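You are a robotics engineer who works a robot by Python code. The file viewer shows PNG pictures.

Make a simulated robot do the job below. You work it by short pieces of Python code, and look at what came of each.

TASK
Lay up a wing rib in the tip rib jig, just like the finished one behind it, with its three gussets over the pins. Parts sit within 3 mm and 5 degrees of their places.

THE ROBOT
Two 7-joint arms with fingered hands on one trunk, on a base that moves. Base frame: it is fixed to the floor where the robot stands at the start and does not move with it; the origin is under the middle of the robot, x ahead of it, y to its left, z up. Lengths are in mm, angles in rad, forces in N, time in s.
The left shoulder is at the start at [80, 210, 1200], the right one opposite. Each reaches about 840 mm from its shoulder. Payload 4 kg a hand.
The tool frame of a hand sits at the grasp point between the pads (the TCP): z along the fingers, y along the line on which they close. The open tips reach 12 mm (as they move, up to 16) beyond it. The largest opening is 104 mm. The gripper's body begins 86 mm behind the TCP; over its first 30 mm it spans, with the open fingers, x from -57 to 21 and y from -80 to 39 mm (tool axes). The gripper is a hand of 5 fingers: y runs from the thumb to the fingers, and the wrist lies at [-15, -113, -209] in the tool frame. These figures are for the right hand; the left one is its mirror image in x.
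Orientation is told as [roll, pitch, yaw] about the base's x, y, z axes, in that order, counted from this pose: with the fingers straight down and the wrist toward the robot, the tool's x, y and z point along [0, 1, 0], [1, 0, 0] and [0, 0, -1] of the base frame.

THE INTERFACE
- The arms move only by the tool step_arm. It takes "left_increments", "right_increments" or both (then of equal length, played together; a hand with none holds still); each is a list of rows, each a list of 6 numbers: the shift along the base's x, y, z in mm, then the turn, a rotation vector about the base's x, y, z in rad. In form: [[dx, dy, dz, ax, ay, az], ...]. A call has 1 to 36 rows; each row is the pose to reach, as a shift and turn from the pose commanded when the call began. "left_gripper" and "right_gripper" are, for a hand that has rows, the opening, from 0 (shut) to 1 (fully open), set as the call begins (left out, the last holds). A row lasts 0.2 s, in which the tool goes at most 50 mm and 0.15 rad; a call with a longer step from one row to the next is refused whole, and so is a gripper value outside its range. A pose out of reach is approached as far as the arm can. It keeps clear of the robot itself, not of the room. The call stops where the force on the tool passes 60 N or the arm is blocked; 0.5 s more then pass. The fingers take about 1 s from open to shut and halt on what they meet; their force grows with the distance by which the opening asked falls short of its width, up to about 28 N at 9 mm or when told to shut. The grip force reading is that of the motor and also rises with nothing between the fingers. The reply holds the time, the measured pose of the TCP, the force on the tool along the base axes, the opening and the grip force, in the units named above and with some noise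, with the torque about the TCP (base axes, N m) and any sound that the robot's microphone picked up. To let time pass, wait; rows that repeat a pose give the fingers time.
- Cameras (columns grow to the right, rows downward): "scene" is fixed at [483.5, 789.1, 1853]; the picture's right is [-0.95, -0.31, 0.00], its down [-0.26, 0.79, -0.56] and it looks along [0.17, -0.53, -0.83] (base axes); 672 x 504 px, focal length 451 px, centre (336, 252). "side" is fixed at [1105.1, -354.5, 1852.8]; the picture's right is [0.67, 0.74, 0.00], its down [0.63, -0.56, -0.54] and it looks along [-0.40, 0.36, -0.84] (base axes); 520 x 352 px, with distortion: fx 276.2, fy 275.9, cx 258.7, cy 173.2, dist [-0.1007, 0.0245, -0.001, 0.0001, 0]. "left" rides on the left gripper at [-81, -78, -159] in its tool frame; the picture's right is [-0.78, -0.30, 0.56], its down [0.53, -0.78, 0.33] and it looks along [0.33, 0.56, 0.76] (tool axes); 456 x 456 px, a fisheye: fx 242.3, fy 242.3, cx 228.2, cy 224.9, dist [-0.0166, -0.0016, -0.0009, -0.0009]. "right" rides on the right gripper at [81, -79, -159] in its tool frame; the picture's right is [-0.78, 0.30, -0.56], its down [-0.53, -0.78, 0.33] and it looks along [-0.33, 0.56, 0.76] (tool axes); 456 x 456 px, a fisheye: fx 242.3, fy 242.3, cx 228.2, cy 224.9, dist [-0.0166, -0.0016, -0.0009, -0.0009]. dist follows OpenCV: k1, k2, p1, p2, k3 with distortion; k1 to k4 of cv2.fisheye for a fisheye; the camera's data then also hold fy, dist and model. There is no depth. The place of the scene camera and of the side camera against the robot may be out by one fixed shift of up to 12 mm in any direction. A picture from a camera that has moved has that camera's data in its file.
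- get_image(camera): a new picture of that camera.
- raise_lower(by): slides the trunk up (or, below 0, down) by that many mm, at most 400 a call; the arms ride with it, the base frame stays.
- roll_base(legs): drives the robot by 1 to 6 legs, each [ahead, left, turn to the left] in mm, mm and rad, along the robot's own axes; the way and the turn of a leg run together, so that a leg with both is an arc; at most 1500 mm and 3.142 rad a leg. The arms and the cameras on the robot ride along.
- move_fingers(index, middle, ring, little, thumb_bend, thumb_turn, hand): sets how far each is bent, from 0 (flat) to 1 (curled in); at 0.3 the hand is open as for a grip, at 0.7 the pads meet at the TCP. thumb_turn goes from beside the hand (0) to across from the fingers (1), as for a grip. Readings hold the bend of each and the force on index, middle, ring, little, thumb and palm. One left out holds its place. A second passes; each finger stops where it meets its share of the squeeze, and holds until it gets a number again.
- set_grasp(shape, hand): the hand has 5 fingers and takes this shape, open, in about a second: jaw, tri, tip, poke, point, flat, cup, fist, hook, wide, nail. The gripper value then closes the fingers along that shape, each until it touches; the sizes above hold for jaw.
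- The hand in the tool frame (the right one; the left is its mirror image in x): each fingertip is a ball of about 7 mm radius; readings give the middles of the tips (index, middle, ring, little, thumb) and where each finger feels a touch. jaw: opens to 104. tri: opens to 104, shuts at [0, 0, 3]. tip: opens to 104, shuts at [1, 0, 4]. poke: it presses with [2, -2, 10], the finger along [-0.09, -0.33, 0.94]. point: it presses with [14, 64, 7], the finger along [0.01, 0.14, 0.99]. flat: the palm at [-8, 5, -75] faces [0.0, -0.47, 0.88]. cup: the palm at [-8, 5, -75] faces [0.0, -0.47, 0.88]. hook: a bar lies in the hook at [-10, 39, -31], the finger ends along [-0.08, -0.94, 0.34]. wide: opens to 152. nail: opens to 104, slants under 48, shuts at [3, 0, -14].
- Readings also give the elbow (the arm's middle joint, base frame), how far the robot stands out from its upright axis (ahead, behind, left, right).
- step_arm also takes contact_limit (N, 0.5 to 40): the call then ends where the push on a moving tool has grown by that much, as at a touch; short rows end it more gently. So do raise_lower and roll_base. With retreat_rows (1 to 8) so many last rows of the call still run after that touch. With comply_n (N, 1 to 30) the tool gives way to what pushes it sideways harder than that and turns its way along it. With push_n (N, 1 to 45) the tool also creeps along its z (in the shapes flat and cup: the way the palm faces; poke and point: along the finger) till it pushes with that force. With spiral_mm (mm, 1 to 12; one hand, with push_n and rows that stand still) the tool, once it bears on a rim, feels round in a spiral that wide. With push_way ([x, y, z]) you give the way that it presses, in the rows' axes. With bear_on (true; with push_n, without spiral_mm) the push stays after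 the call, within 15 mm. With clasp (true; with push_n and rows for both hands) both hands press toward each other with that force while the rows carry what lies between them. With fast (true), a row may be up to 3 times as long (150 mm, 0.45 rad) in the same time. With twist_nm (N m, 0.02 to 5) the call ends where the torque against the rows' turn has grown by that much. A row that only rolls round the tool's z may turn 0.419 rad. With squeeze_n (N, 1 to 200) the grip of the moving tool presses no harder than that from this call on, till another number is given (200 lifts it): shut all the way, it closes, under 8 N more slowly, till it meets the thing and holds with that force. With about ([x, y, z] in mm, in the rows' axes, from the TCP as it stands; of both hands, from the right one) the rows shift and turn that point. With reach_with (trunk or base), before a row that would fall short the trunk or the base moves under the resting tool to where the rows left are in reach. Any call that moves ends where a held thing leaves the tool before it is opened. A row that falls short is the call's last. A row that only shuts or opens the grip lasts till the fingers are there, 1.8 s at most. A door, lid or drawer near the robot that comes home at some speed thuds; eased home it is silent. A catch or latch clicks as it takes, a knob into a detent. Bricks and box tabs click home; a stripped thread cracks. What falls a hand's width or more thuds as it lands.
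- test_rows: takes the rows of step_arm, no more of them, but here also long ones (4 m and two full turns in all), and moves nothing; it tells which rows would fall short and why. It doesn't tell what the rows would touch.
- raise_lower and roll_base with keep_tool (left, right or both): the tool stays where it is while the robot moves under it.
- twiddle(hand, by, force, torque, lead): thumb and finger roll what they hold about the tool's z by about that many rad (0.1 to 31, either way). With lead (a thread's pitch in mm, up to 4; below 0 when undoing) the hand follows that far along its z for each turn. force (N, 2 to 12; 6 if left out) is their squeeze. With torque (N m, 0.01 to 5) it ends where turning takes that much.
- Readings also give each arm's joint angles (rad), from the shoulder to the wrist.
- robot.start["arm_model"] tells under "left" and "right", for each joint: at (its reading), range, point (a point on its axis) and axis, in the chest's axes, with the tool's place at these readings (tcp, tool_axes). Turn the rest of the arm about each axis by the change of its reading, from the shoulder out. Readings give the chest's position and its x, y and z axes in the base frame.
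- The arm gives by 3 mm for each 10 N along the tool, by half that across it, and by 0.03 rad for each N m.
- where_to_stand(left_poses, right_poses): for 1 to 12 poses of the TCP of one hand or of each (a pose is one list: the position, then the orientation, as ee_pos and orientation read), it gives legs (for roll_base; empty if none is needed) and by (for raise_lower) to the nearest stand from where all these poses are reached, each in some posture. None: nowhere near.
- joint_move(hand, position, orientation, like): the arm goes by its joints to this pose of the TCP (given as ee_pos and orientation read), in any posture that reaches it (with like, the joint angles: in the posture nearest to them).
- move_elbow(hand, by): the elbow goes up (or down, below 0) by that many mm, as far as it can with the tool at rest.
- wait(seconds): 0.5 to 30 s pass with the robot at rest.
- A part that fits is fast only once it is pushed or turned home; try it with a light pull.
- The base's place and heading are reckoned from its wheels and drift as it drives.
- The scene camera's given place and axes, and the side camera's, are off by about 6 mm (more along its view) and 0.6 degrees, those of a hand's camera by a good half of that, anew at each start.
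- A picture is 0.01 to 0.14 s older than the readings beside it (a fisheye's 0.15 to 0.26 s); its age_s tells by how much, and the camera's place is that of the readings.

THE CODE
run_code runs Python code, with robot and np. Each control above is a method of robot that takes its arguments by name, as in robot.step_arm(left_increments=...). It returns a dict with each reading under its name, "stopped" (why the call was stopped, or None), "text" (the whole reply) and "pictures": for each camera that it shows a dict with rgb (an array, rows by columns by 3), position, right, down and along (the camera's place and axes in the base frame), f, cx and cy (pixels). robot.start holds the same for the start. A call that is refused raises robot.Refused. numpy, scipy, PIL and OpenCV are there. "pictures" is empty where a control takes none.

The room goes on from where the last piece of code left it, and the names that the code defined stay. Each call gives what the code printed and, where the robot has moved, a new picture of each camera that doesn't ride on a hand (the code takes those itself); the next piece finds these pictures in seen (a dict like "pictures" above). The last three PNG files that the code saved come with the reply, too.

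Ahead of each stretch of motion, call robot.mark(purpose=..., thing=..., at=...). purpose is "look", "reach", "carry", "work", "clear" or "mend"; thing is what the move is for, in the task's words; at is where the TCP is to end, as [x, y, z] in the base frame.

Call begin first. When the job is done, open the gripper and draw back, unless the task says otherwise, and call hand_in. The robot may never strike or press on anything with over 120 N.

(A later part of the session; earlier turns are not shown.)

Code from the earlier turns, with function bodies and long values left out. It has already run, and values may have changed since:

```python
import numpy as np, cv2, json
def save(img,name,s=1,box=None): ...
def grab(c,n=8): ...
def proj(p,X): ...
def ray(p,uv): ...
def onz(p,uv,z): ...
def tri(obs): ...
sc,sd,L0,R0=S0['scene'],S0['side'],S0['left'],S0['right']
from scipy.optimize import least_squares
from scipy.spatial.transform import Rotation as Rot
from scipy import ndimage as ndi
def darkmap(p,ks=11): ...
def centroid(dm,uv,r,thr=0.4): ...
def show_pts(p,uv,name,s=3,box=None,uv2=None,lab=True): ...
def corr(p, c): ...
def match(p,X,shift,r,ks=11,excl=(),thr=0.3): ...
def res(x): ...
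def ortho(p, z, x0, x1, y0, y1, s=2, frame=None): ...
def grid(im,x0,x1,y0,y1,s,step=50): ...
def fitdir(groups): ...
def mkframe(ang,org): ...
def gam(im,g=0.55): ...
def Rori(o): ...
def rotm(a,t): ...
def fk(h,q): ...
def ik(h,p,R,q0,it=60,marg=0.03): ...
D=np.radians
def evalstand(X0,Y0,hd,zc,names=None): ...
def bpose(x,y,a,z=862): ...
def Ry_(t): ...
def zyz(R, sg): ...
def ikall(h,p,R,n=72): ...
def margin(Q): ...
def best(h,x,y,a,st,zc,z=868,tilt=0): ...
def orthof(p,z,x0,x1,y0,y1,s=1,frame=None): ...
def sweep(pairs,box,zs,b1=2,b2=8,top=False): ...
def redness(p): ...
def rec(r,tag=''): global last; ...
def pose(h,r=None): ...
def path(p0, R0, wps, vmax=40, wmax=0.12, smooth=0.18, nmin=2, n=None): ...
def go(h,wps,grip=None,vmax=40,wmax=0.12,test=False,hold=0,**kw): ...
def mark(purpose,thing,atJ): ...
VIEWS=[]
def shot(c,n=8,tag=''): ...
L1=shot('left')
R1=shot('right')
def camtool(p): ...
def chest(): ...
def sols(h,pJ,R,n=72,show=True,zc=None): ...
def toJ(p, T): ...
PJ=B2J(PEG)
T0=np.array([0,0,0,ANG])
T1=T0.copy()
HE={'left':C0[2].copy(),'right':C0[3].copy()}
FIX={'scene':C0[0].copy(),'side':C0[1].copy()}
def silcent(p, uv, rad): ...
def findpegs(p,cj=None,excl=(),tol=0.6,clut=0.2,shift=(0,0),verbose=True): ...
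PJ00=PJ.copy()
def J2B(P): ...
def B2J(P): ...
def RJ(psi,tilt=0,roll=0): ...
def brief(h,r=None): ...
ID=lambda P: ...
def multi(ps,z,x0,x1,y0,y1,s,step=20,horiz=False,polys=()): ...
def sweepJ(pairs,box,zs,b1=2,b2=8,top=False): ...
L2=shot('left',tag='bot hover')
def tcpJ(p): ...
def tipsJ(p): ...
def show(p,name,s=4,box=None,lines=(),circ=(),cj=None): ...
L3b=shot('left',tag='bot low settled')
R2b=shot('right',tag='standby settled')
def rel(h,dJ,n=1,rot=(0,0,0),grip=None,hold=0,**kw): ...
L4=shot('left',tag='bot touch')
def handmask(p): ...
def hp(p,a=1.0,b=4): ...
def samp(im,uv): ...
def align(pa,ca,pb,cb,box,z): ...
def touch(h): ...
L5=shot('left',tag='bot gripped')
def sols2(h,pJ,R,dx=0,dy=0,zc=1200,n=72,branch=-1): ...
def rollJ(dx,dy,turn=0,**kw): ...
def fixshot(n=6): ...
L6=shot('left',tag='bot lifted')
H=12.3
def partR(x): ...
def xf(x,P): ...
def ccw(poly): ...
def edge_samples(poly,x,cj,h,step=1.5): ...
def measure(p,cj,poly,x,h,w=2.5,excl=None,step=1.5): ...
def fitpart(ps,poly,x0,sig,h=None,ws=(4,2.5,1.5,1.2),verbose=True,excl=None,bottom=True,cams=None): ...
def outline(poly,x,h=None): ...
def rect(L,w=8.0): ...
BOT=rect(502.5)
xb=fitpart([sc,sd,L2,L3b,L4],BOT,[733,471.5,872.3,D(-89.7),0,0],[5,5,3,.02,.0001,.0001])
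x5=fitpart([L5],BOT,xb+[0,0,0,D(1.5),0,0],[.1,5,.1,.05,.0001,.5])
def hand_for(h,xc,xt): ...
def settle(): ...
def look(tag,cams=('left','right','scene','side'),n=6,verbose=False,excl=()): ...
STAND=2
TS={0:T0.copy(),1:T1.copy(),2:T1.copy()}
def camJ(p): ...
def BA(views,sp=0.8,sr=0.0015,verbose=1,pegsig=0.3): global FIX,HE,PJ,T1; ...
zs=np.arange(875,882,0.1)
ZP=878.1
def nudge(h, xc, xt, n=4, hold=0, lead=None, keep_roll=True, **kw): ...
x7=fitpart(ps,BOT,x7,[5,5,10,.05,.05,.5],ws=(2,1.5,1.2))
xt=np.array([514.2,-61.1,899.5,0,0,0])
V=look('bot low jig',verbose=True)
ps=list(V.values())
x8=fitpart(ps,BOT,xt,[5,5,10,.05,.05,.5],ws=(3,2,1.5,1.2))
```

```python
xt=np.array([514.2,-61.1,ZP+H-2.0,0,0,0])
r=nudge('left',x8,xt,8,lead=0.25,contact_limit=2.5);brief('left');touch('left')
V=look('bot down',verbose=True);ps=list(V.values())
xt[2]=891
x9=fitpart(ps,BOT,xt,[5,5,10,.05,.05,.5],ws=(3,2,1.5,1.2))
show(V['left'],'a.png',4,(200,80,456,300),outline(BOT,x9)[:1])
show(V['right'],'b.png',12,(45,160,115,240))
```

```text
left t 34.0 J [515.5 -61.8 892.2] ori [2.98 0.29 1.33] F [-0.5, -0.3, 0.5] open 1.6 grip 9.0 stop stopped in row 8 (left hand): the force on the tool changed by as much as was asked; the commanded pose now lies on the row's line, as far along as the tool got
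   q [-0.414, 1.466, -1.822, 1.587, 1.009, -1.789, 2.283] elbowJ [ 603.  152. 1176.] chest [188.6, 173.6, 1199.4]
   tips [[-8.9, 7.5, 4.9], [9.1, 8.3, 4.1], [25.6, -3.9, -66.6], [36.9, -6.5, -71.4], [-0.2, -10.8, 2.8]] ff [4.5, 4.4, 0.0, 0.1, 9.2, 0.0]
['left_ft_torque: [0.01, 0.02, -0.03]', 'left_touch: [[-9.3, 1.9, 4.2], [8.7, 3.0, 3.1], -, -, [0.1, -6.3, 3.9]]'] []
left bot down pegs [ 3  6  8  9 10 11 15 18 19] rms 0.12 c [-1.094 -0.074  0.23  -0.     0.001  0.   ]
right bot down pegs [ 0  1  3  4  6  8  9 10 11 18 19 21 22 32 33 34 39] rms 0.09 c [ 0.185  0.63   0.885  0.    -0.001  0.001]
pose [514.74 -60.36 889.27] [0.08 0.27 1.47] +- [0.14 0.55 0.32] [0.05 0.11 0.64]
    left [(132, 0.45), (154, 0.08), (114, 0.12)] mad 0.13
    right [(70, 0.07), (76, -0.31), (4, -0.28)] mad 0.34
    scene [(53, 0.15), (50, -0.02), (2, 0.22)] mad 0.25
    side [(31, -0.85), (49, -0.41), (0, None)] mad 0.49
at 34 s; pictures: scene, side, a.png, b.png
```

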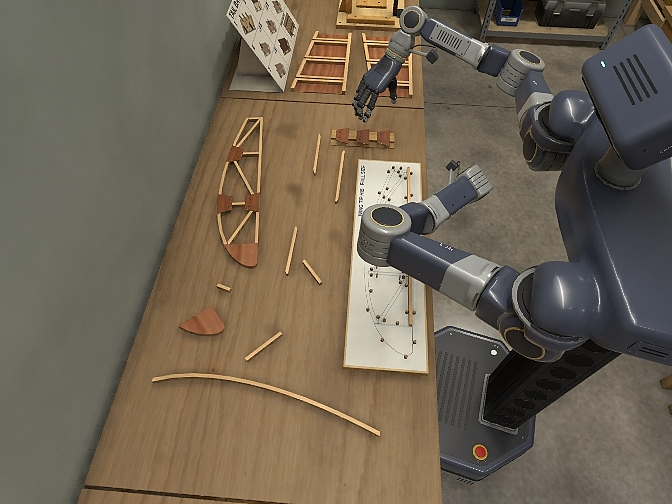

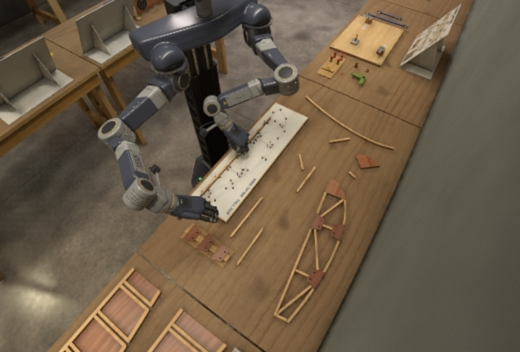

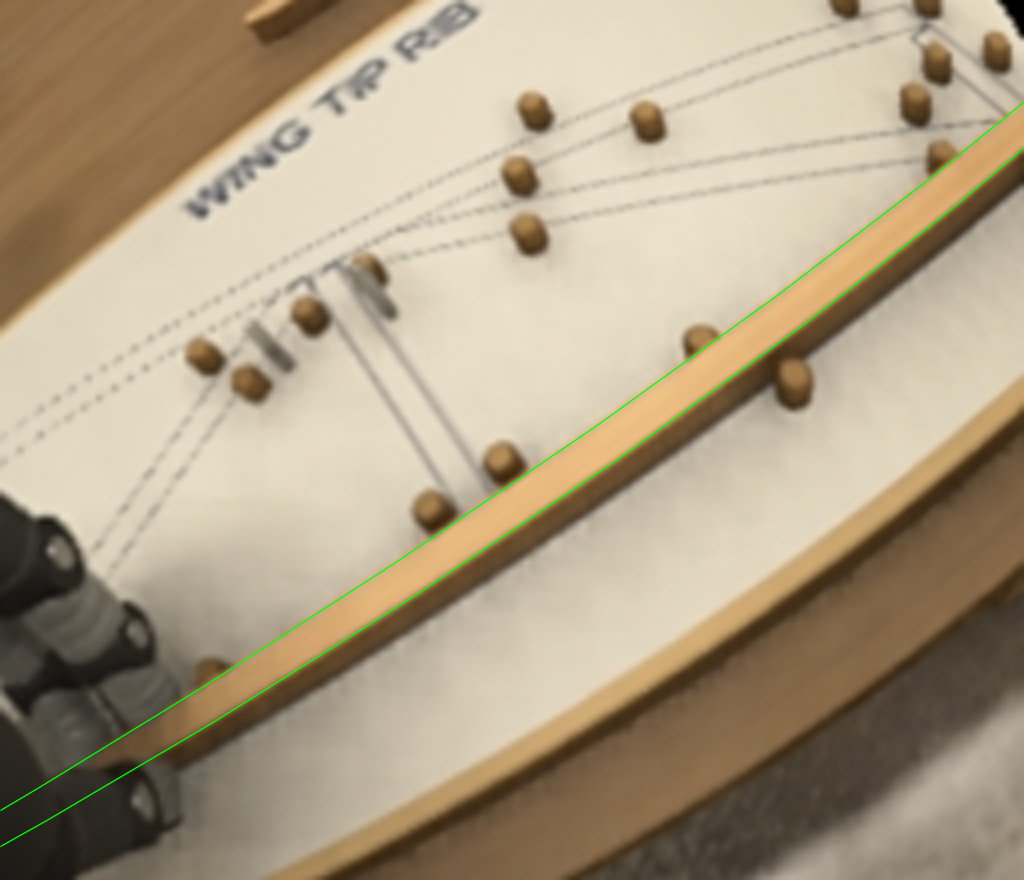

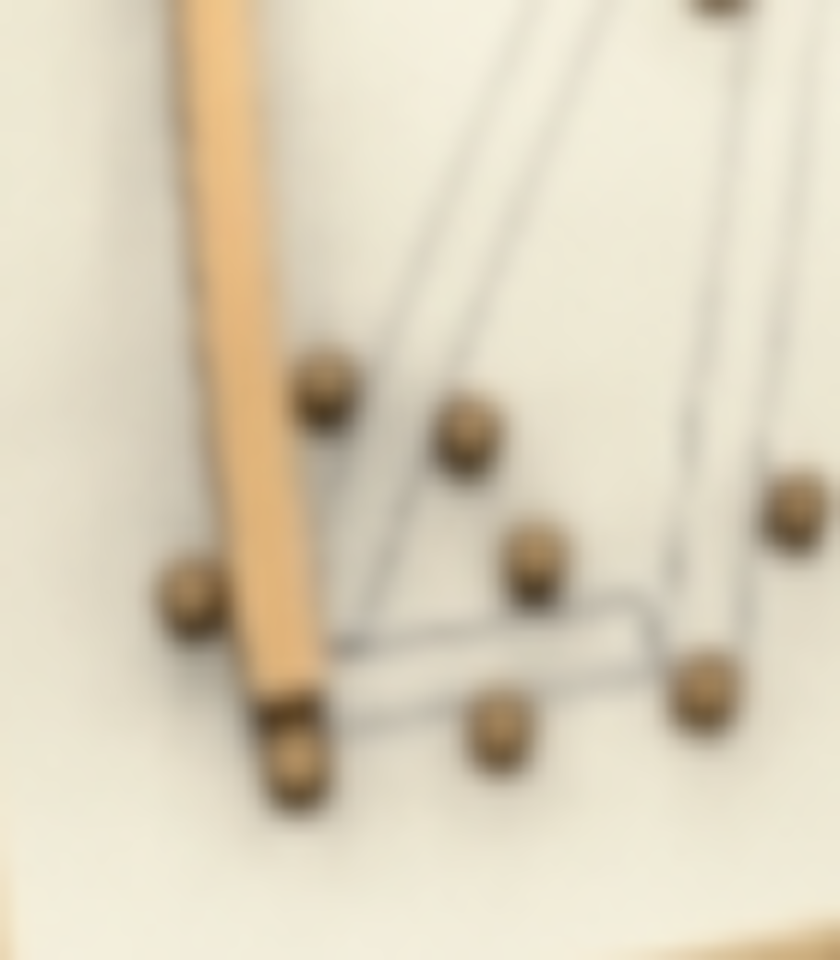

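```python
H=12.0;ZR=ZP+H
x9=fitpart(ps,BOT,[514.3,-61,ZR,0,0,0],[5,5,.01,.05,.0001,.0001],ws=(2,1.5,1.2))
def prof(p,z,P0,P1,width=3,n=None):
    P0,P1=np.array(P0,float),np.array(P1,float);L=np.linalg.norm(P1-P0);t=(P1-P0)/L;nn=np.array([-t[1],t[0]]);s=np.arange(0,L,0.1)
    if 'coef' not in p: p['coef']=[ndi.spline_filter(p['f32'][:,:,c].astype(np.float64)) for c in range(3)]
    out=0
    for o in np.linspace(-width/2,width/2,5):
        uv=proj(camJ(p),np.c_[P0+s[:,None]*t+o*nn,np.full(len(s),z)]);out=out+np.stack([ndi.map_coordinates(c,[uv[:,1],uv[:,0]],order=3,prefilter=False) for c in p['coef']],-1)/5
    return P0+s[:,None]*t,out
def endfind(p,z,P0,P1,ch=0,sgn=-1,width=3):
    X,v=prof(p,z,P0,P1,width);g=sgn*ndi.gaussian_filter1d(v[:,ch],2,order=1);g[:5]=0;g[-5:]=0;i=np.argmax(g);return X[i].round(2),round(g[i]*10,1)
print('tail',endfind(V['right'],ZR,[514.4,-305],[514.4,-316]),endfind(V['side'],ZR,[514.4,-300],[514.4,-320]))
print('nose',endfind(V['scene'],ZR,[514.4,180],[514.4,197]),'bottom',endfind(V['scene'],ZP,[514.4,185],[514.4,200],sgn=1))
print('len on bench',endfind(sc,872.2,[490,470.4],[470,470.4]),endfind(L2,872.2,[490,470.4],[470,470.4]),endfind(sc,872.2,[975,472.6],[995,472.6]))
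save(np.hstack([multi([V['right']],ZR,500,530,-325,-290,14,5),multi([V['scene']],ZR,500,530,170,205,14,5)]),'a.png')
```

```text
pose [514.35 -61.03 890.1 ] [-0.04  0.    0.  ] +- [0.07 0.5  0.01] [0.03 0.01 0.01]
    left [(129, 0.3), (155, 0.03), (113, 0.54)] mad 0.26
    right [(68, 0.16), (75, -0.72), (4, -0.19)] mad 0.51
    scene [(53, -0.17), (52, -0.19), (2, 0.45)] mad 0.22
    side [(28, -0.23), (48, -0.2), (0, None)] mad 0.26
tail (array([ 514.4, -312.5]), np.float64(41.2)) (array([ 514.4, -308.4]), np.float64(3.6))
nose (array([514.4, 190.6]), np.float64(27.4)) bottom (array([514.4, 191.6]), np.float64(30.1))
len on bench (array([480.6, 470.4]), np.float64(35.1)) (array([470.8, 470.4]), np.float64(43.5)) (array([983.4, 472.6]), np.float64(45.1))
at 34 s; pictures: a.png
```

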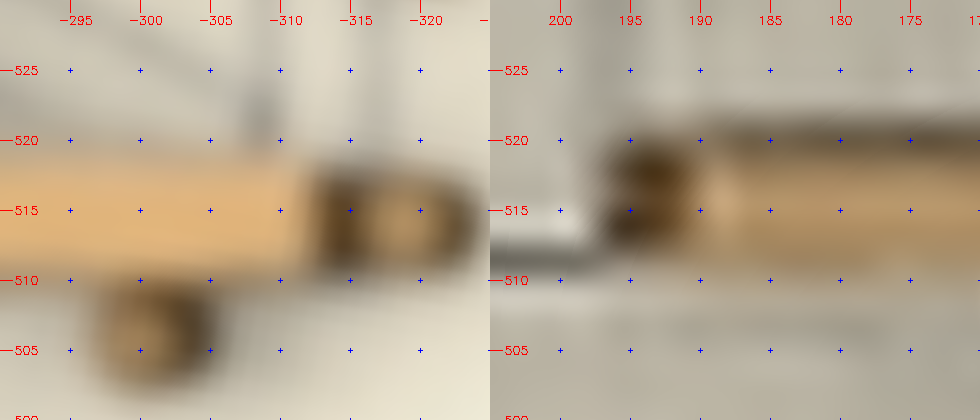

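```python
ZT=860.0;ZS=872.0
pts=[]
yg=lambda x:np.interp(x,[580,640,700,760,820,880,940,1000,1040,1075],[436,412,392,373,358,348,343.5,345,351,362])
for x in np.arange(584,1073,2.0):
    X,v=prof(sc,ZS,[x,yg(x)-9],[x,yg(x)+9],1.5);g=ndi.gaussian_filter1d(v[:,0],3,order=1)
    a,b=X[np.argmax(g),1],X[np.argmin(g),1]
    if 6<b-a<11: pts.append((x,(a+b)/2))
pts=np.array(pts);print(len(pts))
pc=np.polyfit((pts[:,0]-830)/250,pts[:,1],7);print('rms',np.std(np.polyval(pc,(pts[:,0]-830)/250)-pts[:,1]))
cl=lambda x:np.c_[x,np.polyval(pc,(np.asarray(x)-830)/250)]
print('ends',endfind(sc,ZS,cl([590])[0],cl([570])[0]),endfind(L2,ZS,cl([590])[0],cl([570])[0]),endfind(L3b,ZS,cl([590])[0],cl([570])[0]),endfind(sc,ZS,cl([1068])[0],cl([1085])[0]))
C=cl(np.arange(570,1086,0.25))
outer,inner=[33,21,9,3],[32,22,8]
def place(t,C): return (C-[830,357])@Rot.from_euler('z',t[2]).as_matrix()[:2,:2].T+t[:2]
def f(t):
    Q=place(t,C);return np.array([np.linalg.norm(Q-PJ[i,:2],axis=1).min()-8.22 for i in outer+inner])
s=least_squares(f,[620,-60,D(84)],x_scale=[1,1,.01],diff_step=1e-4);print(s.x,np.degrees(s.x[2]),s.fun)
print(place(s.x,cl([579.3,1076.3])))
```

```text
234
rms 0.26020870053055495
ends (array([578.89, 433.45]), np.float64(57.4)) (array([578.89, 433.45]), np.float64(36.8)) (array([578.89, 433.45]), np.float64(39.8)) (array([1077.68,  361.94]), np.float64(47.2))
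[621.774 -26.558   1.661] 95.16069478981265 [-7.585 -1.815  0.623  1.365  6.001  1.864 -0.674]
[[ 568.372 -283.101]
 [ 595.359  218.359]]
at 34 s; pictures: none, as the robot has not moved
```

```python
def sdist(Q,p):
    i=np.clip(np.argmin(np.linalg.norm(Q-p,axis=1)),1,len(Q)-2);t=Q[i+1]-Q[i-1];t/=np.linalg.norm(t);return (p-Q[i])@np.array([t[1],-t[0]])
def f(t):
    Q=place(t,C);e=place(t,cl([578.9,1077.7]))
    return np.r_[[sdist(Q,PJ[i,:2])-8.22 for i in outer],[sdist(Q,PJ[i,:2])+8.22 for i in inner],(e[0,1]+312.6)/2,(e[1,1]-190)/2]
s=least_squares(f,[620,-55,D(94)],x_scale=[1,1,.01]);print(s.x,np.degrees(s.x[2]),s.fun)
tt=s.x;print(place(tt,cl([578.9,1077.7])))
CJ=place(tt,cl(np.arange(560,1096,0.25)))
tn=np.gradient(CJ,axis=0);tn/=np.linalg.norm(tn,axis=1)[:,None];nn=np.c_[tn[:,1],-tn[:,0]]
OUT,INN=CJ+4*nn,CJ-4*nn
xo=lambda y:np.interp(y,OUT[:,1],OUT[:,0]);xi=lambda y:np.interp(y,INN[:,1],INN[:,0])
ys=np.linspace(-312.6,190,41)
TOPJ=np.vstack([np.c_[xo(ys),ys],np.c_[xi(ys),ys][::-1]])
m=(CJ[:,1]>-312.6)&(CJ[:,1]<190);w=np.linalg.norm(np.gradient(CJ,axis=0),axis=1)[m];cm=(CJ[m]*w[:,None]).sum(0)/w.sum();print('centroid',cm)
for y in (-65,-60,-55): print(y,xo(y),xi(y),np.degrees(np.arctan((xo(y+1)-xo(y-1))/2)))
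save(np.vstack([multi([L0],ZP,540,645,-330,200,2.8,50,polys=[TOPJ]),multi([R2b],ZP,540,645,-330,200,2.8,50,polys=[TOPJ]),multi([L1],ZP,540,645,-330,200,2.8,50,polys=[TOPJ])]),'a.png')
```

```text
[617.277 -56.578   1.645] 94.23162754711349 [ 0.106 -0.021  0.037  0.005 -0.052 -0.085  0.015 -0.016  0.047]
[[ 559.588 -312.633]
 [ 594.221  190.093]]
centroid [605.355 -61.904]
-65 622.3095518532746 614.2526521326685 6.78280171642514
-60 622.8901195890845 614.838493749266 6.462865597835706
-55 623.4422427394245 615.3956827278632 6.139048140906564
at 34 s; pictures: a.png
```

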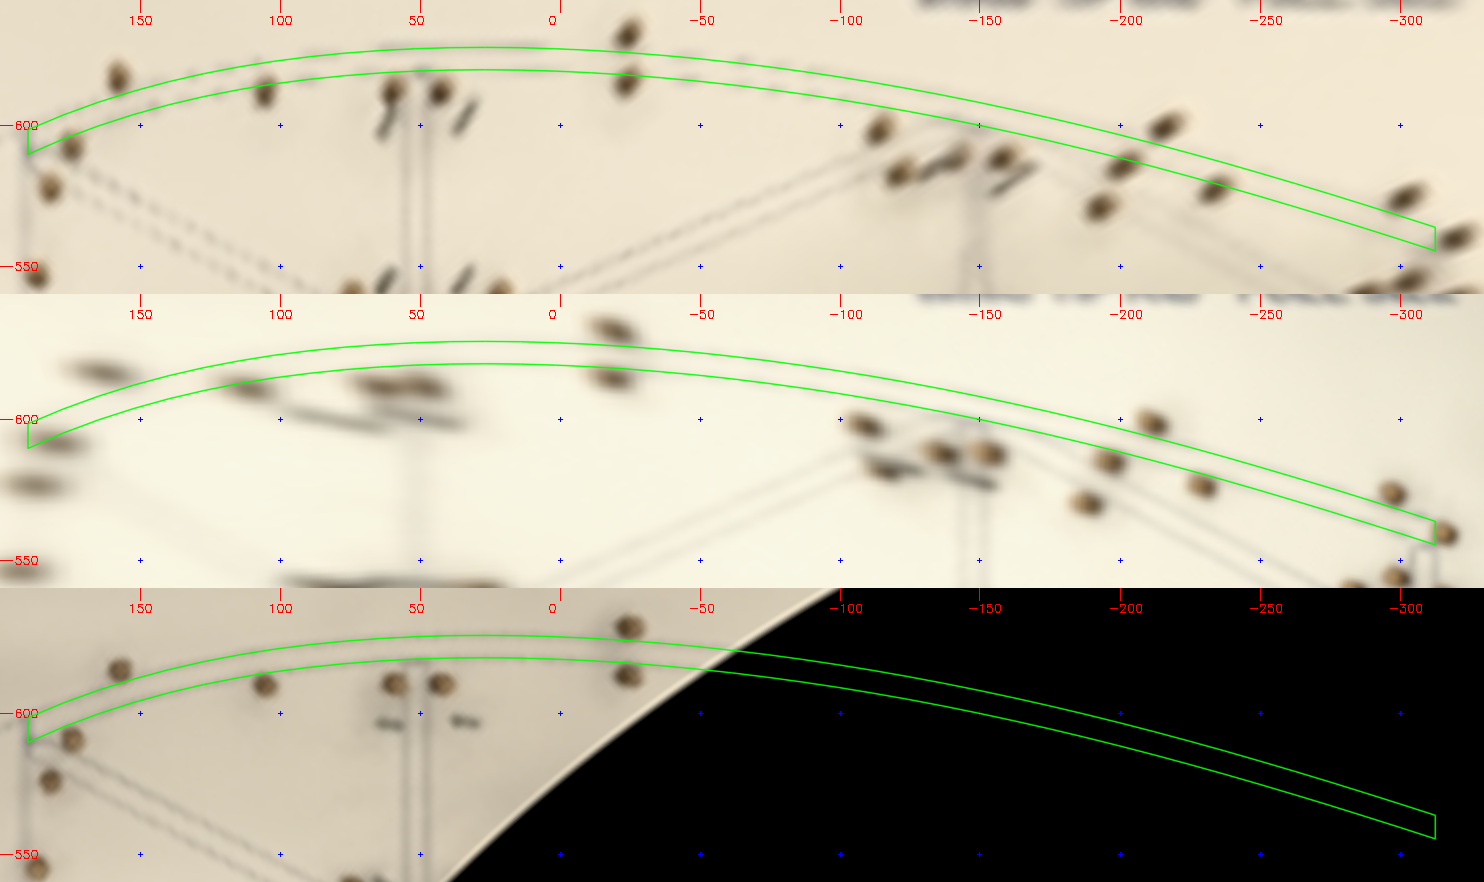

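```python
GT=np.array([618.4,-63.4]);TOP=TOPJ-GT
gb=(GT-tt[:2])@Rot.from_euler('z',tt[2]).as_matrix()[:2,:2]+[830,357]
xtop=fitpart([sc,sd,L2,L3b,L4],TOP,[*gb,ZS,-tt[2],0,0],[3,3,.01,.02,.0001,.0001],ws=(2,1.5,1.2))
mark('clear','bottom cap strip',[515,-62,930])
r=rel('left',[0,0,0.5],1,hold=2,grip=0.2);brief('left')
mark('reach','top cap strip',[xtop[0],xtop[1],873])
p,R=pose('left');pj=B2J(p);psi=np.degrees(xtop[3])-6.6+1.8
wp=[(pj+[0,0,40],R,20),([640,90,955],RJ(-35)),([xtop[0],xtop[1],945],RJ(psi)),([xtop[0],xtop[1],890],RJ(psi),22)]
t=go('left',wp,test=True,wmax=0.12)
if 'every row' in t['text']:
    r=go('left',wp,wmax=0.12,grip=0.22,hold=2);brief('left')
    V=look('top hover',verbose=True);ps=list(V.values())
    xx=fitpart([V['left']],TOP,xtop,[3,3,.01,.02,.0001,.0001],ws=(3,2,1.5,1.2))
    show(V['left'],'a.png',2,None,outline(TOP,xtop)[:1],circ=[(c,7) for c in tipsJ(V['left'])[[0,1,4]]])
    xb2=fitpart([V['scene'],V['right'],V['side']],BOT,[514.3,-61,ZR,0,0,0],[5,5,3,.05,.01,.0001],ws=(2,1.5,1.2))
```

```text
pose [822.99 356.68 872.  ] [-94.37   0.    -0.  ] +- [0.25 0.1  0.01] [0.03 0.01 0.01]
    scene [(140, 0.2), (136, -0.16), (12, -0.4)] mad 0.21
    side [(43, 0.48), (41, 0.05), (0, None)] mad 0.28
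    left [(110, 0.12), (107, 0.19), (60, 0.52)] mad 0.2
    left [(117, 0.17), (113, 0.11), (77, 0.46)] mad 0.17
    left [(120, 0.17), (119, 0.12), (90, 0.5)] mad 0.17
left t 36.0 J [515.6 -61.6 892.1] ori [2.98 0.29 1.33] F [0.1, -0.4, 0.1] open 22.4 grip 0.1 stop None
   q [-0.414, 1.466, -1.82, 1.587, 1.009, -1.789, 2.281] elbowJ [ 601.  153. 1174.] chest [188.8, 173.7, 1199.4]
   tips [[-8.7, 17.0, 3.2], [9.2, 16.9, 4.3], [25.5, -6.3, -55.8], [36.0, -8.1, -62.4], [0.4, -18.8, 2.8]] ff [0.2, 0.0, 0.0, 0.0, 0.0, 0.0]
22 every row is in reach
left fingertips at the last pose, as now bent (base frame): [[703.0, 519.0, 885.0], [720.0, 520.0, 885.0], [734.0, 546.0, 945.0], [745.0, 548.0, 951.0], [708.0, 555.0, 886.0]]
left t 41.8 J [823.9 357.5 890.7] ori [  0.17  -0.06 -99.17] F [-0.1, 0.6, -0.9] open 23.7 grip 0.1 stop None
   q [0.963, 1.374, -1.604, 0.85, 2.098, -1.456, -1.682] elbowJ [ 562.  530. 1145.] chest [188.4, 175.1, 1200.9]
   tips [[-8.9, 17.9, 3.7], [8.7, 17.7, 4.5], [25.1, -6.8, -55.6], [36.0, -8.1, -62.4], [0.4, -18.8, 2.8]] ff [0.0, 0.0, 0.1, 0.1, 0.0, 0.0]
left top hover pegs [ 9 21 22 32 33 34 35 38 39 40 41] rms 0.05 c [ 1.403  2.427  0.389  0.003 -0.001 -0.002]
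right top hover pegs [ 0  1  3  4  6  8  9 10 11 18 21 22 31 32 33 34 35 38 39] rms 0.11 c [-0.016  1.521  0.85  -0.001  0.     0.001]
pose [820.28 357.78 872.  ] [-94.33   0.    -0.  ] +- [1.78 0.32 0.01] [0.12 0.01 0.01]
    left [(173, 0.11), (181, 0.06), (108, 0.4)] mad 0.12
pose [515.03 -62.39 893.6 ] [ 0.08 -0.13 -0.  ] +- [0.13 0.7  0.85] [0.05 0.3  0.01]
    scene [(102, 0.02), (104, -0.24), (1, 1.29)] mad 0.2
    right [(121, 0.02), (125, -0.15), (3, -0.28)] mad 0.26
    side [(34, -0.39), (56, 0.01), (0, None)] mad 0.11
at 42 s; pictures: scene, side, a.png
```

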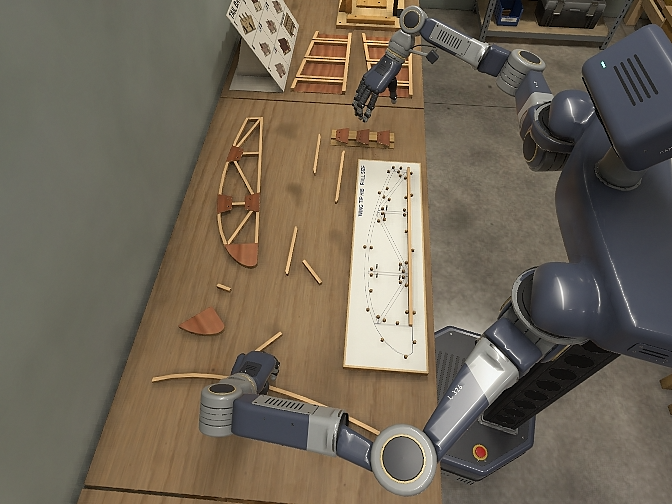

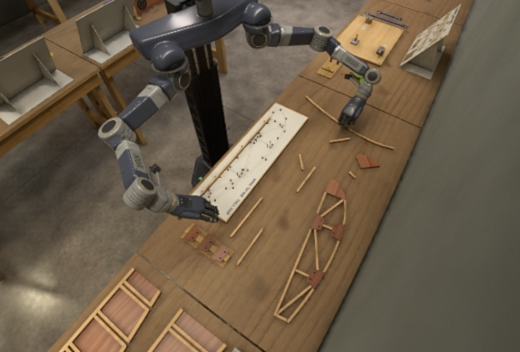

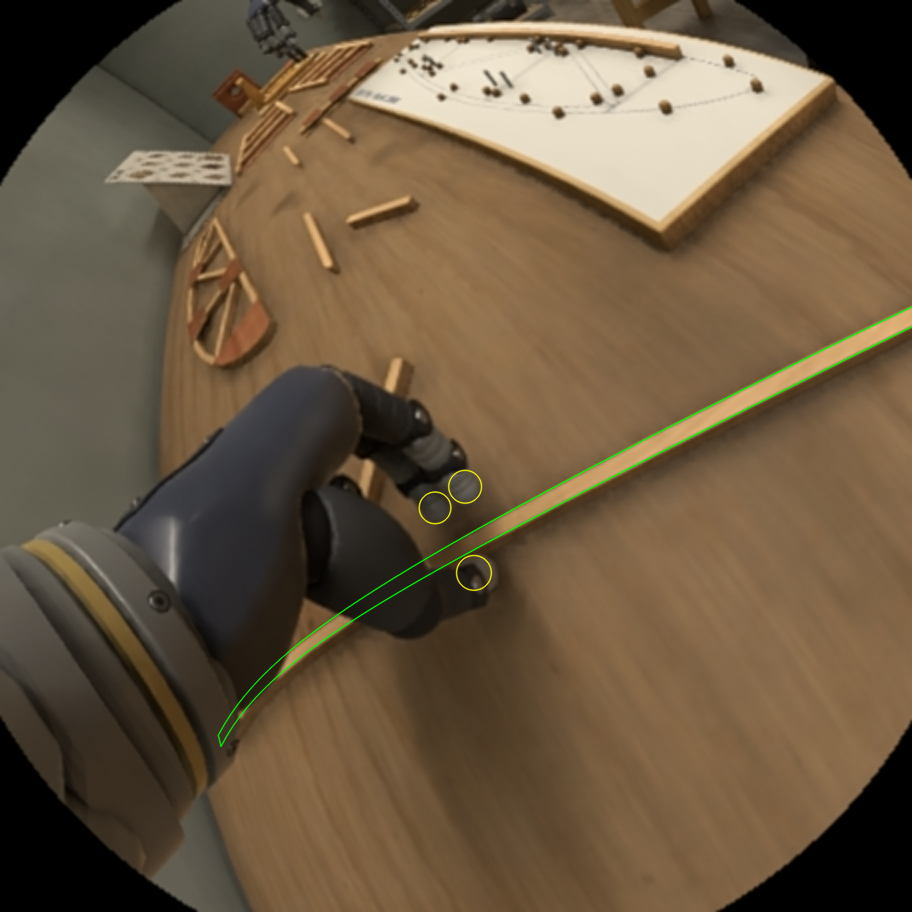

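```python
xbn=np.array([514.35,-61.1,ZR,0,0,0])
show(V['left'],'a.png',8,(250,5,400,70),outline(BOT,xbn))
old=[p for p in VIEWS if p.get('tag')=='bot down' and p['cam']=='right'][0]
save(np.hstack([old['rgb'][20:240,40:120],V['right']['rgb'][20:240,40:120]]),'b.png',6)
xb2=fitpart([V['scene'],V['right']],BOT,xbn,[5,5,3,.05,.01,.0001],ws=(2,1.5,1.2))
```

```text
pose [515.08 -62.73 894.59] [ 0.06 -0.1  -0.  ] +- [0.13 0.85 1.19] [0.05 0.37 0.01]
    scene [(103, -0.01), (102, -0.19), (0, None)] mad 0.18
    right [(121, -0.04), (124, -0.14), (3, -0.31)] mad 0.26
at 42 s; pictures: a.png, b.png
```

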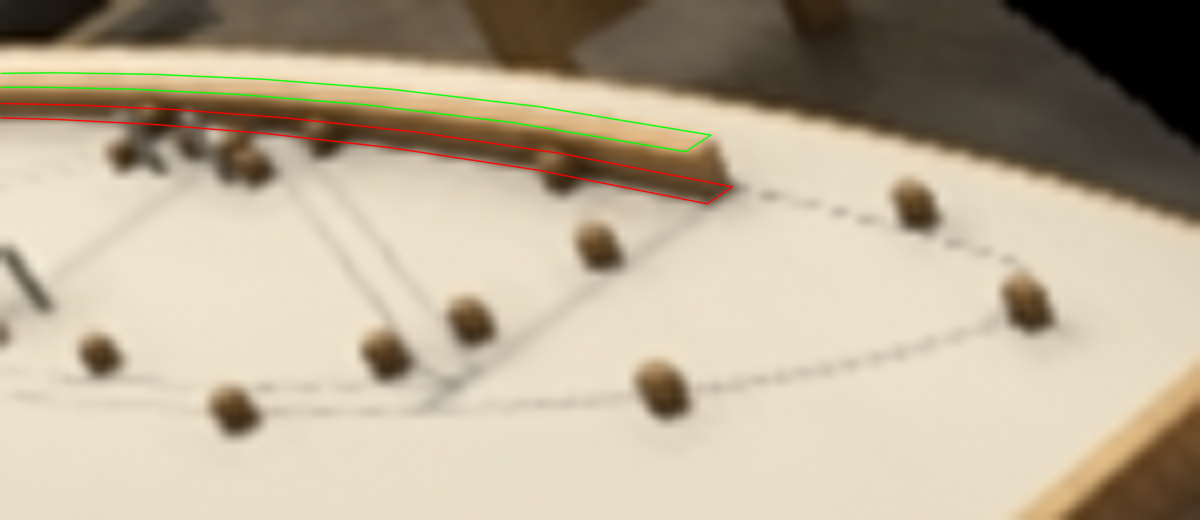

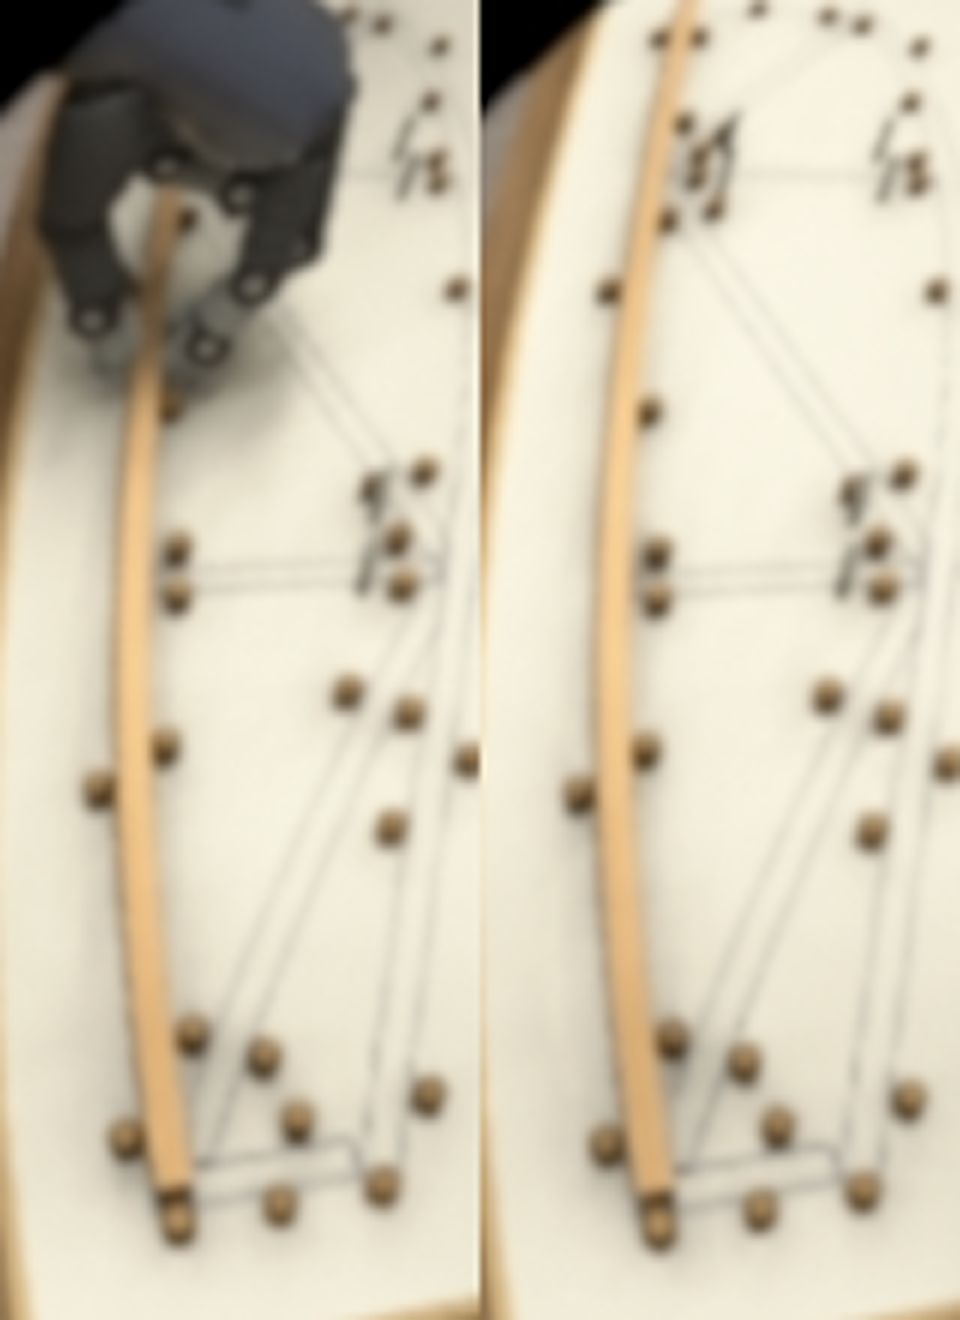

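```python
def mount(h):
    vs=[p for p in VIEWS if p['cam']==h];t=np.mean([camtool(p)[0] for p in vs],0);Rm=Rot.from_matrix([camtool(p)[1] for p in vs]).mean().as_matrix()
    return t+Rm@HE[h][:3],Rm@Rot.from_rotvec(HE[h][3:]).as_matrix(),t
def toolJ(p):
    c=camJ(p);t,Rm,_=mount(p['cam']);Rc=np.array([c['right'],c['down'],c['along']]).T;R=Rc@Rm.T
    return c['position']-R@t,R
def tipsJ(p):
    t,R=toolJ(p);return np.array(p['read'][p['cam']+'_fingertips'])@R.T+t
def intool(p,x):
    t,R=toolJ(p);Rp=R.T@partR(x)
    return R.T@(np.asarray(x[:3])-t),Rp
print(mount('left')[::2]);print(toolJ(V['left'])[0],toolJ(L4)[0],toolJ(L5)[0])
print('top in tool',intool(V['left'],xx)[0],intool(V['left'],xtop)[0]);print('bot in tool',intool(L4,xb)[0],intool(L5,x5)[0])
a=show(V['left'],None,7,(190,220,270,320),circ=[(c,7.5) for c in tipsJ(V['left'])[[0,1,4]]]);b=show(L4,None,7,(190,220,270,320),circ=[(c,7.5) for c in tipsJ(L4)[[0,1,4]]])
save(np.hstack([a,b]),'a.png')
```

```text
(array([ -83.787,  -81.643, -162.196]), array([ -81.371,  -78.682, -158.832]))
[824.535 358.567 889.273] [731.994 471.294 873.651] [732.094 471.725 873.966]
top in tool [-4.095  1.365 17.276] [-1.251  2.03  17.282]
bot in tool [-0.397 -0.189  2.266] [-0.452 -1.002  2.579]
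at 42 s; pictures: a.png
```

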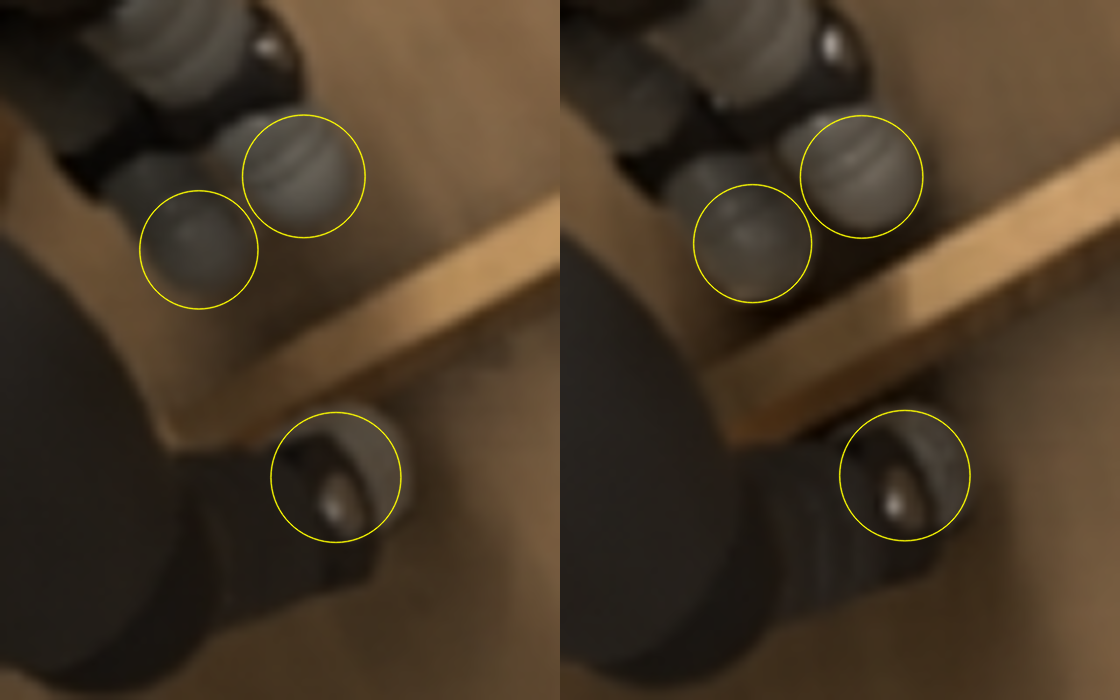

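```python
def descend(h,dxy,dz,lead=0.5,step=2.5,limit=2.0,yaw=0,**kw):
    n=max(2,int(np.ceil(abs(dz)/step)));Rz=Rot.from_euler('z',T1[3]).as_matrix();rows=[]
    for i in range(n):
        s=(i+1)/n;s2=min(1,s/lead);rows.append(np.r_[Rz@np.array([dxy[0]*s2,dxy[1]*s2,dz*s]),0,0,yaw*s2])
    return rec(robot.step_arm(**{h+'_increments':np.round(rows,4).tolist()},contact_limit=limit,**kw))
r=descend('left',(-1.7,-2.3),-19);brief('left')
if r['stopped']:
    r=rel('left',[0,0,0.3],1,hold=3,grip=0.0,squeeze_n=12);brief('left');touch('left')
    V=look('top gripped');xg=fitpart([V['left'],V['scene']],TOP,xtop,[1,3,.01,.05,.0001,.0001],ws=(4,3,2,1.5,1.2));print(intool(V['left'],xg)[0],toolJ(V['left'])[0])
    show(V['left'],'a.png',4,(180,140,456,330),outline(TOP,xg)[:1])
```

```text
left t 44.1 J [820.2 355.8 872.9] ori [  0.06  -0.06 -99.17] F [0.1, -0.7, -0.3] open 23.6 grip 0.1 stop stopped in row 8 (left hand): the force on the tool changed by as much as was asked; the commanded pose now lies on the row's line, as far along as the tool got
   q [0.965, 1.365, -1.641, 0.853, 2.117, -1.424, -1.696] elbowJ [ 561.  533. 1135.] chest [188.7, 175.7, 1195.4]
   tips [[-8.9, 17.9, 3.7], [8.7, 17.7, 4.5], [25.1, -6.8, -55.6], [36.0, -8.1, -62.4], [0.4, -18.8, 2.8]] ff [0.0, 0.0, 0.0, 0.0, 0.0, 0.0]
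left t 46.0 J [820.8 354.8 874.1] ori [  0.17  -0.17 -99.17] F [-0.4, -0.1, -0.3] open 3.7 grip 12.0 stop None
   q [0.963, 1.365, -1.639, 0.855, 2.115, -1.424, -1.695] elbowJ [ 561.  533. 1135.] chest [188.6, 175.7, 1195.4]
   tips [[-8.0, 7.7, 4.2], [9.3, 5.7, 3.8], [24.9, -7.1, -61.3], [36.0, -7.9, -66.8], [0.3, -11.2, 2.5]] ff [5.3, 5.7, 0.0, 0.0, 11.0, 0.0]
['left_mean force: [0.0, 0.1, 0.37]', 'left_ft_torque: [-0.02, -0.01, 0.03]', 'left_touch: [[-7.9, 2.3, 4.1], [8.7, 0.9, 3.8], -, -, [1.0, -5.7, 2.6]]'] []
pose [822.89 353.97 872.  ] [-93.89   0.    -0.  ] +- [0.98 0.24 0.01] [0.12 0.01 0.01]
    left [(34, -0.11), (15, 0.16), (47, -0.19)] mad 0.47
    scene [(24, -0.1), (23, 0.03), (0, None)] mad 0.43
[1.804 0.232 1.526] [821.138 354.493 873.52 ]
at 46 s; pictures: scene, side, a.png
```

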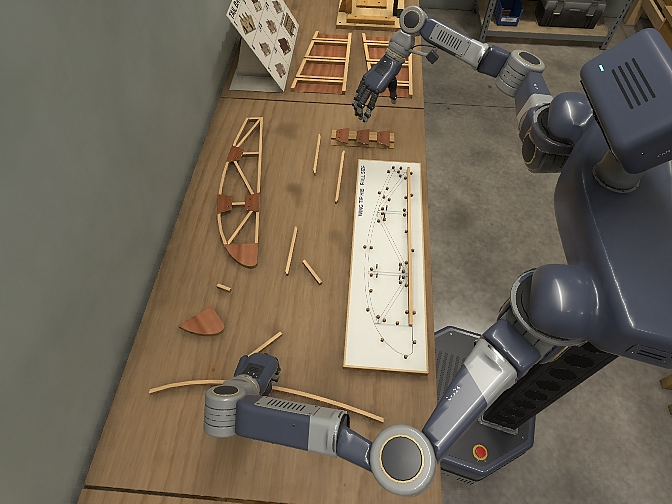

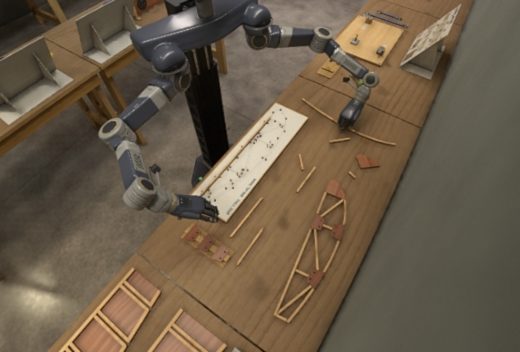

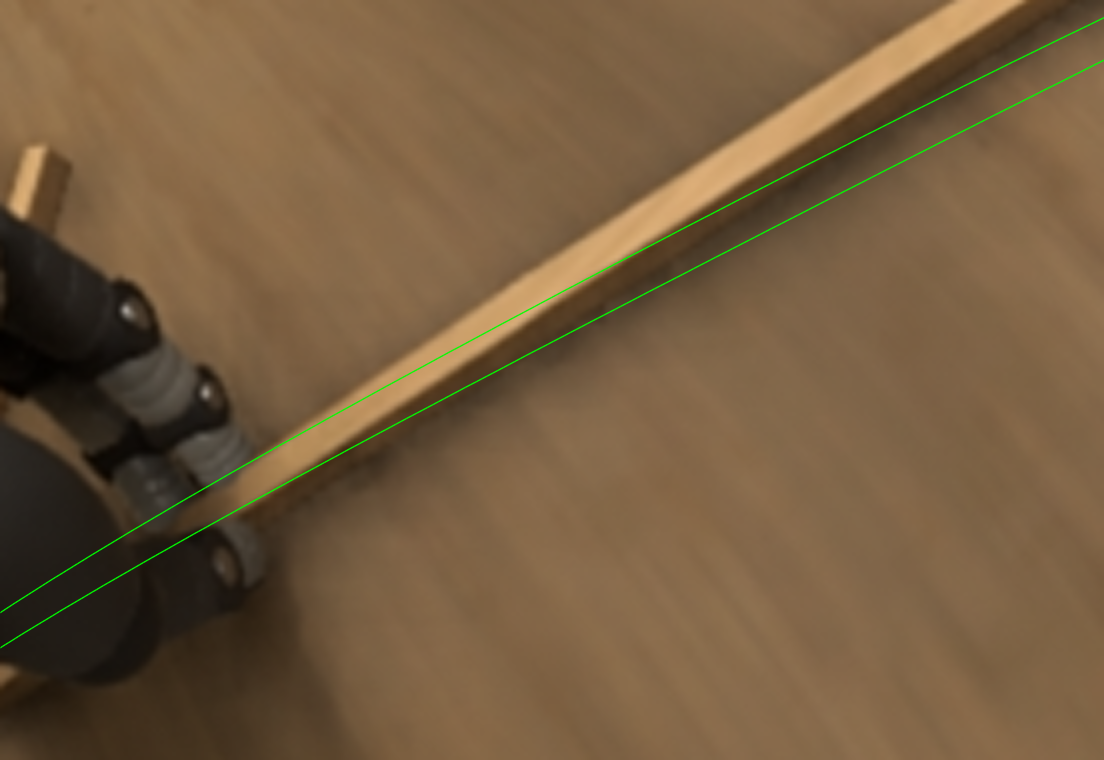

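```python
xg=fitpart([V['left'],V['scene'],V['side']],TOP,xtop+[0,0,0,D(7),0,0],[2,3,.01,.05,.0001,.0001],ws=(8,6,4,3,2,1.5,1.2));print(intool(V['left'],xg)[0])
mark('carry','top cap strip',[618,-63,891])
a=hand_for('left',xg,xg+[0,0,16,0,0,0]);b=hand_for('left',xg,[790,300,945,D(-76),0,0])
r=go('left',[(a[0],a[1],8),(b[0],b[1],25)],wmax=0.08,hold=2);brief('left');touch('left')
V=look('top lifted');ps=[V['left'],V['scene'],V['side']]
x1=fitpart(ps,TOP,[790,300,945,D(-76),0,0],[5,5,10,.05,.05,.2],ws=(10,8,6,4,3,2,1.5,1.2));print(intool(V['left'],x1)[0])
show(V['left'],'a.png',2,None,outline(TOP,x1));show(V['scene'],'b.png',3,(130,280,440,480),outline(TOP,x1)[:1])
```

```text
pose [825.61 355.7  872.  ] [-87.89   0.     0.  ] +- [1.1  0.08 0.01] [0.07 0.01 0.01]
    left [(210, 0.01), (215, 0.05), (74, 0.71)] mad 0.11
    scene [(114, 0.22), (110, -0.22), (15, -0.75)] mad 0.24
    side [(33, 0.51), (31, 0.06), (0, None)] mad 0.36
[ 4.226 -1.901  1.525]
left t 48.2 J [785.7 297.5 947.2] ori [  0.17  -0.52 -87.37] F [0.0, 0.1, -0.1] open 3.7 grip 12.5 stop None
   q [1.115, 1.484, -1.606, 1.318, 2.098, -1.23, -1.204] elbowJ [ 532.  562. 1171.] chest [188.6, 176.8, 1196.6]
   tips [[-8.0, 7.7, 4.2], [9.3, 5.7, 3.8], [25.0, -5.0, -65.3], [36.1, -5.8, -69.6], [0.3, -11.2, 2.5]] ff [5.3, 5.9, 0.0, 0.1, 11.2, 0.0]
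['left_mean force: [-0.34, 0.0, -0.59]', 'left_ft_torque: [-0.02, 0.02, -0.01]', 'left_touch: [[-7.1, 1.7, 3.2], [9.0, 0.6, 4.0], -, -, [-0.4, -6.3, 2.5]]'] []
pose [791.09 300.01 946.03] [-76.97  -0.74   0.86] +- [1.26 0.32 0.5 ] [0.13 0.19 0.47]
    left [(210, 0.03), (212, 0.05), (184, -0.01)] mad 0.11
    scene [(128, 0.09), (124, -0.08), (102, -0.25)] mad 0.17
    side [(36, 0.49), (33, 0.19), (0, None)] mad 0.4
[ 5.128 -2.058  1.156]
at 48 s; pictures: scene, side, a.png, b.png
```

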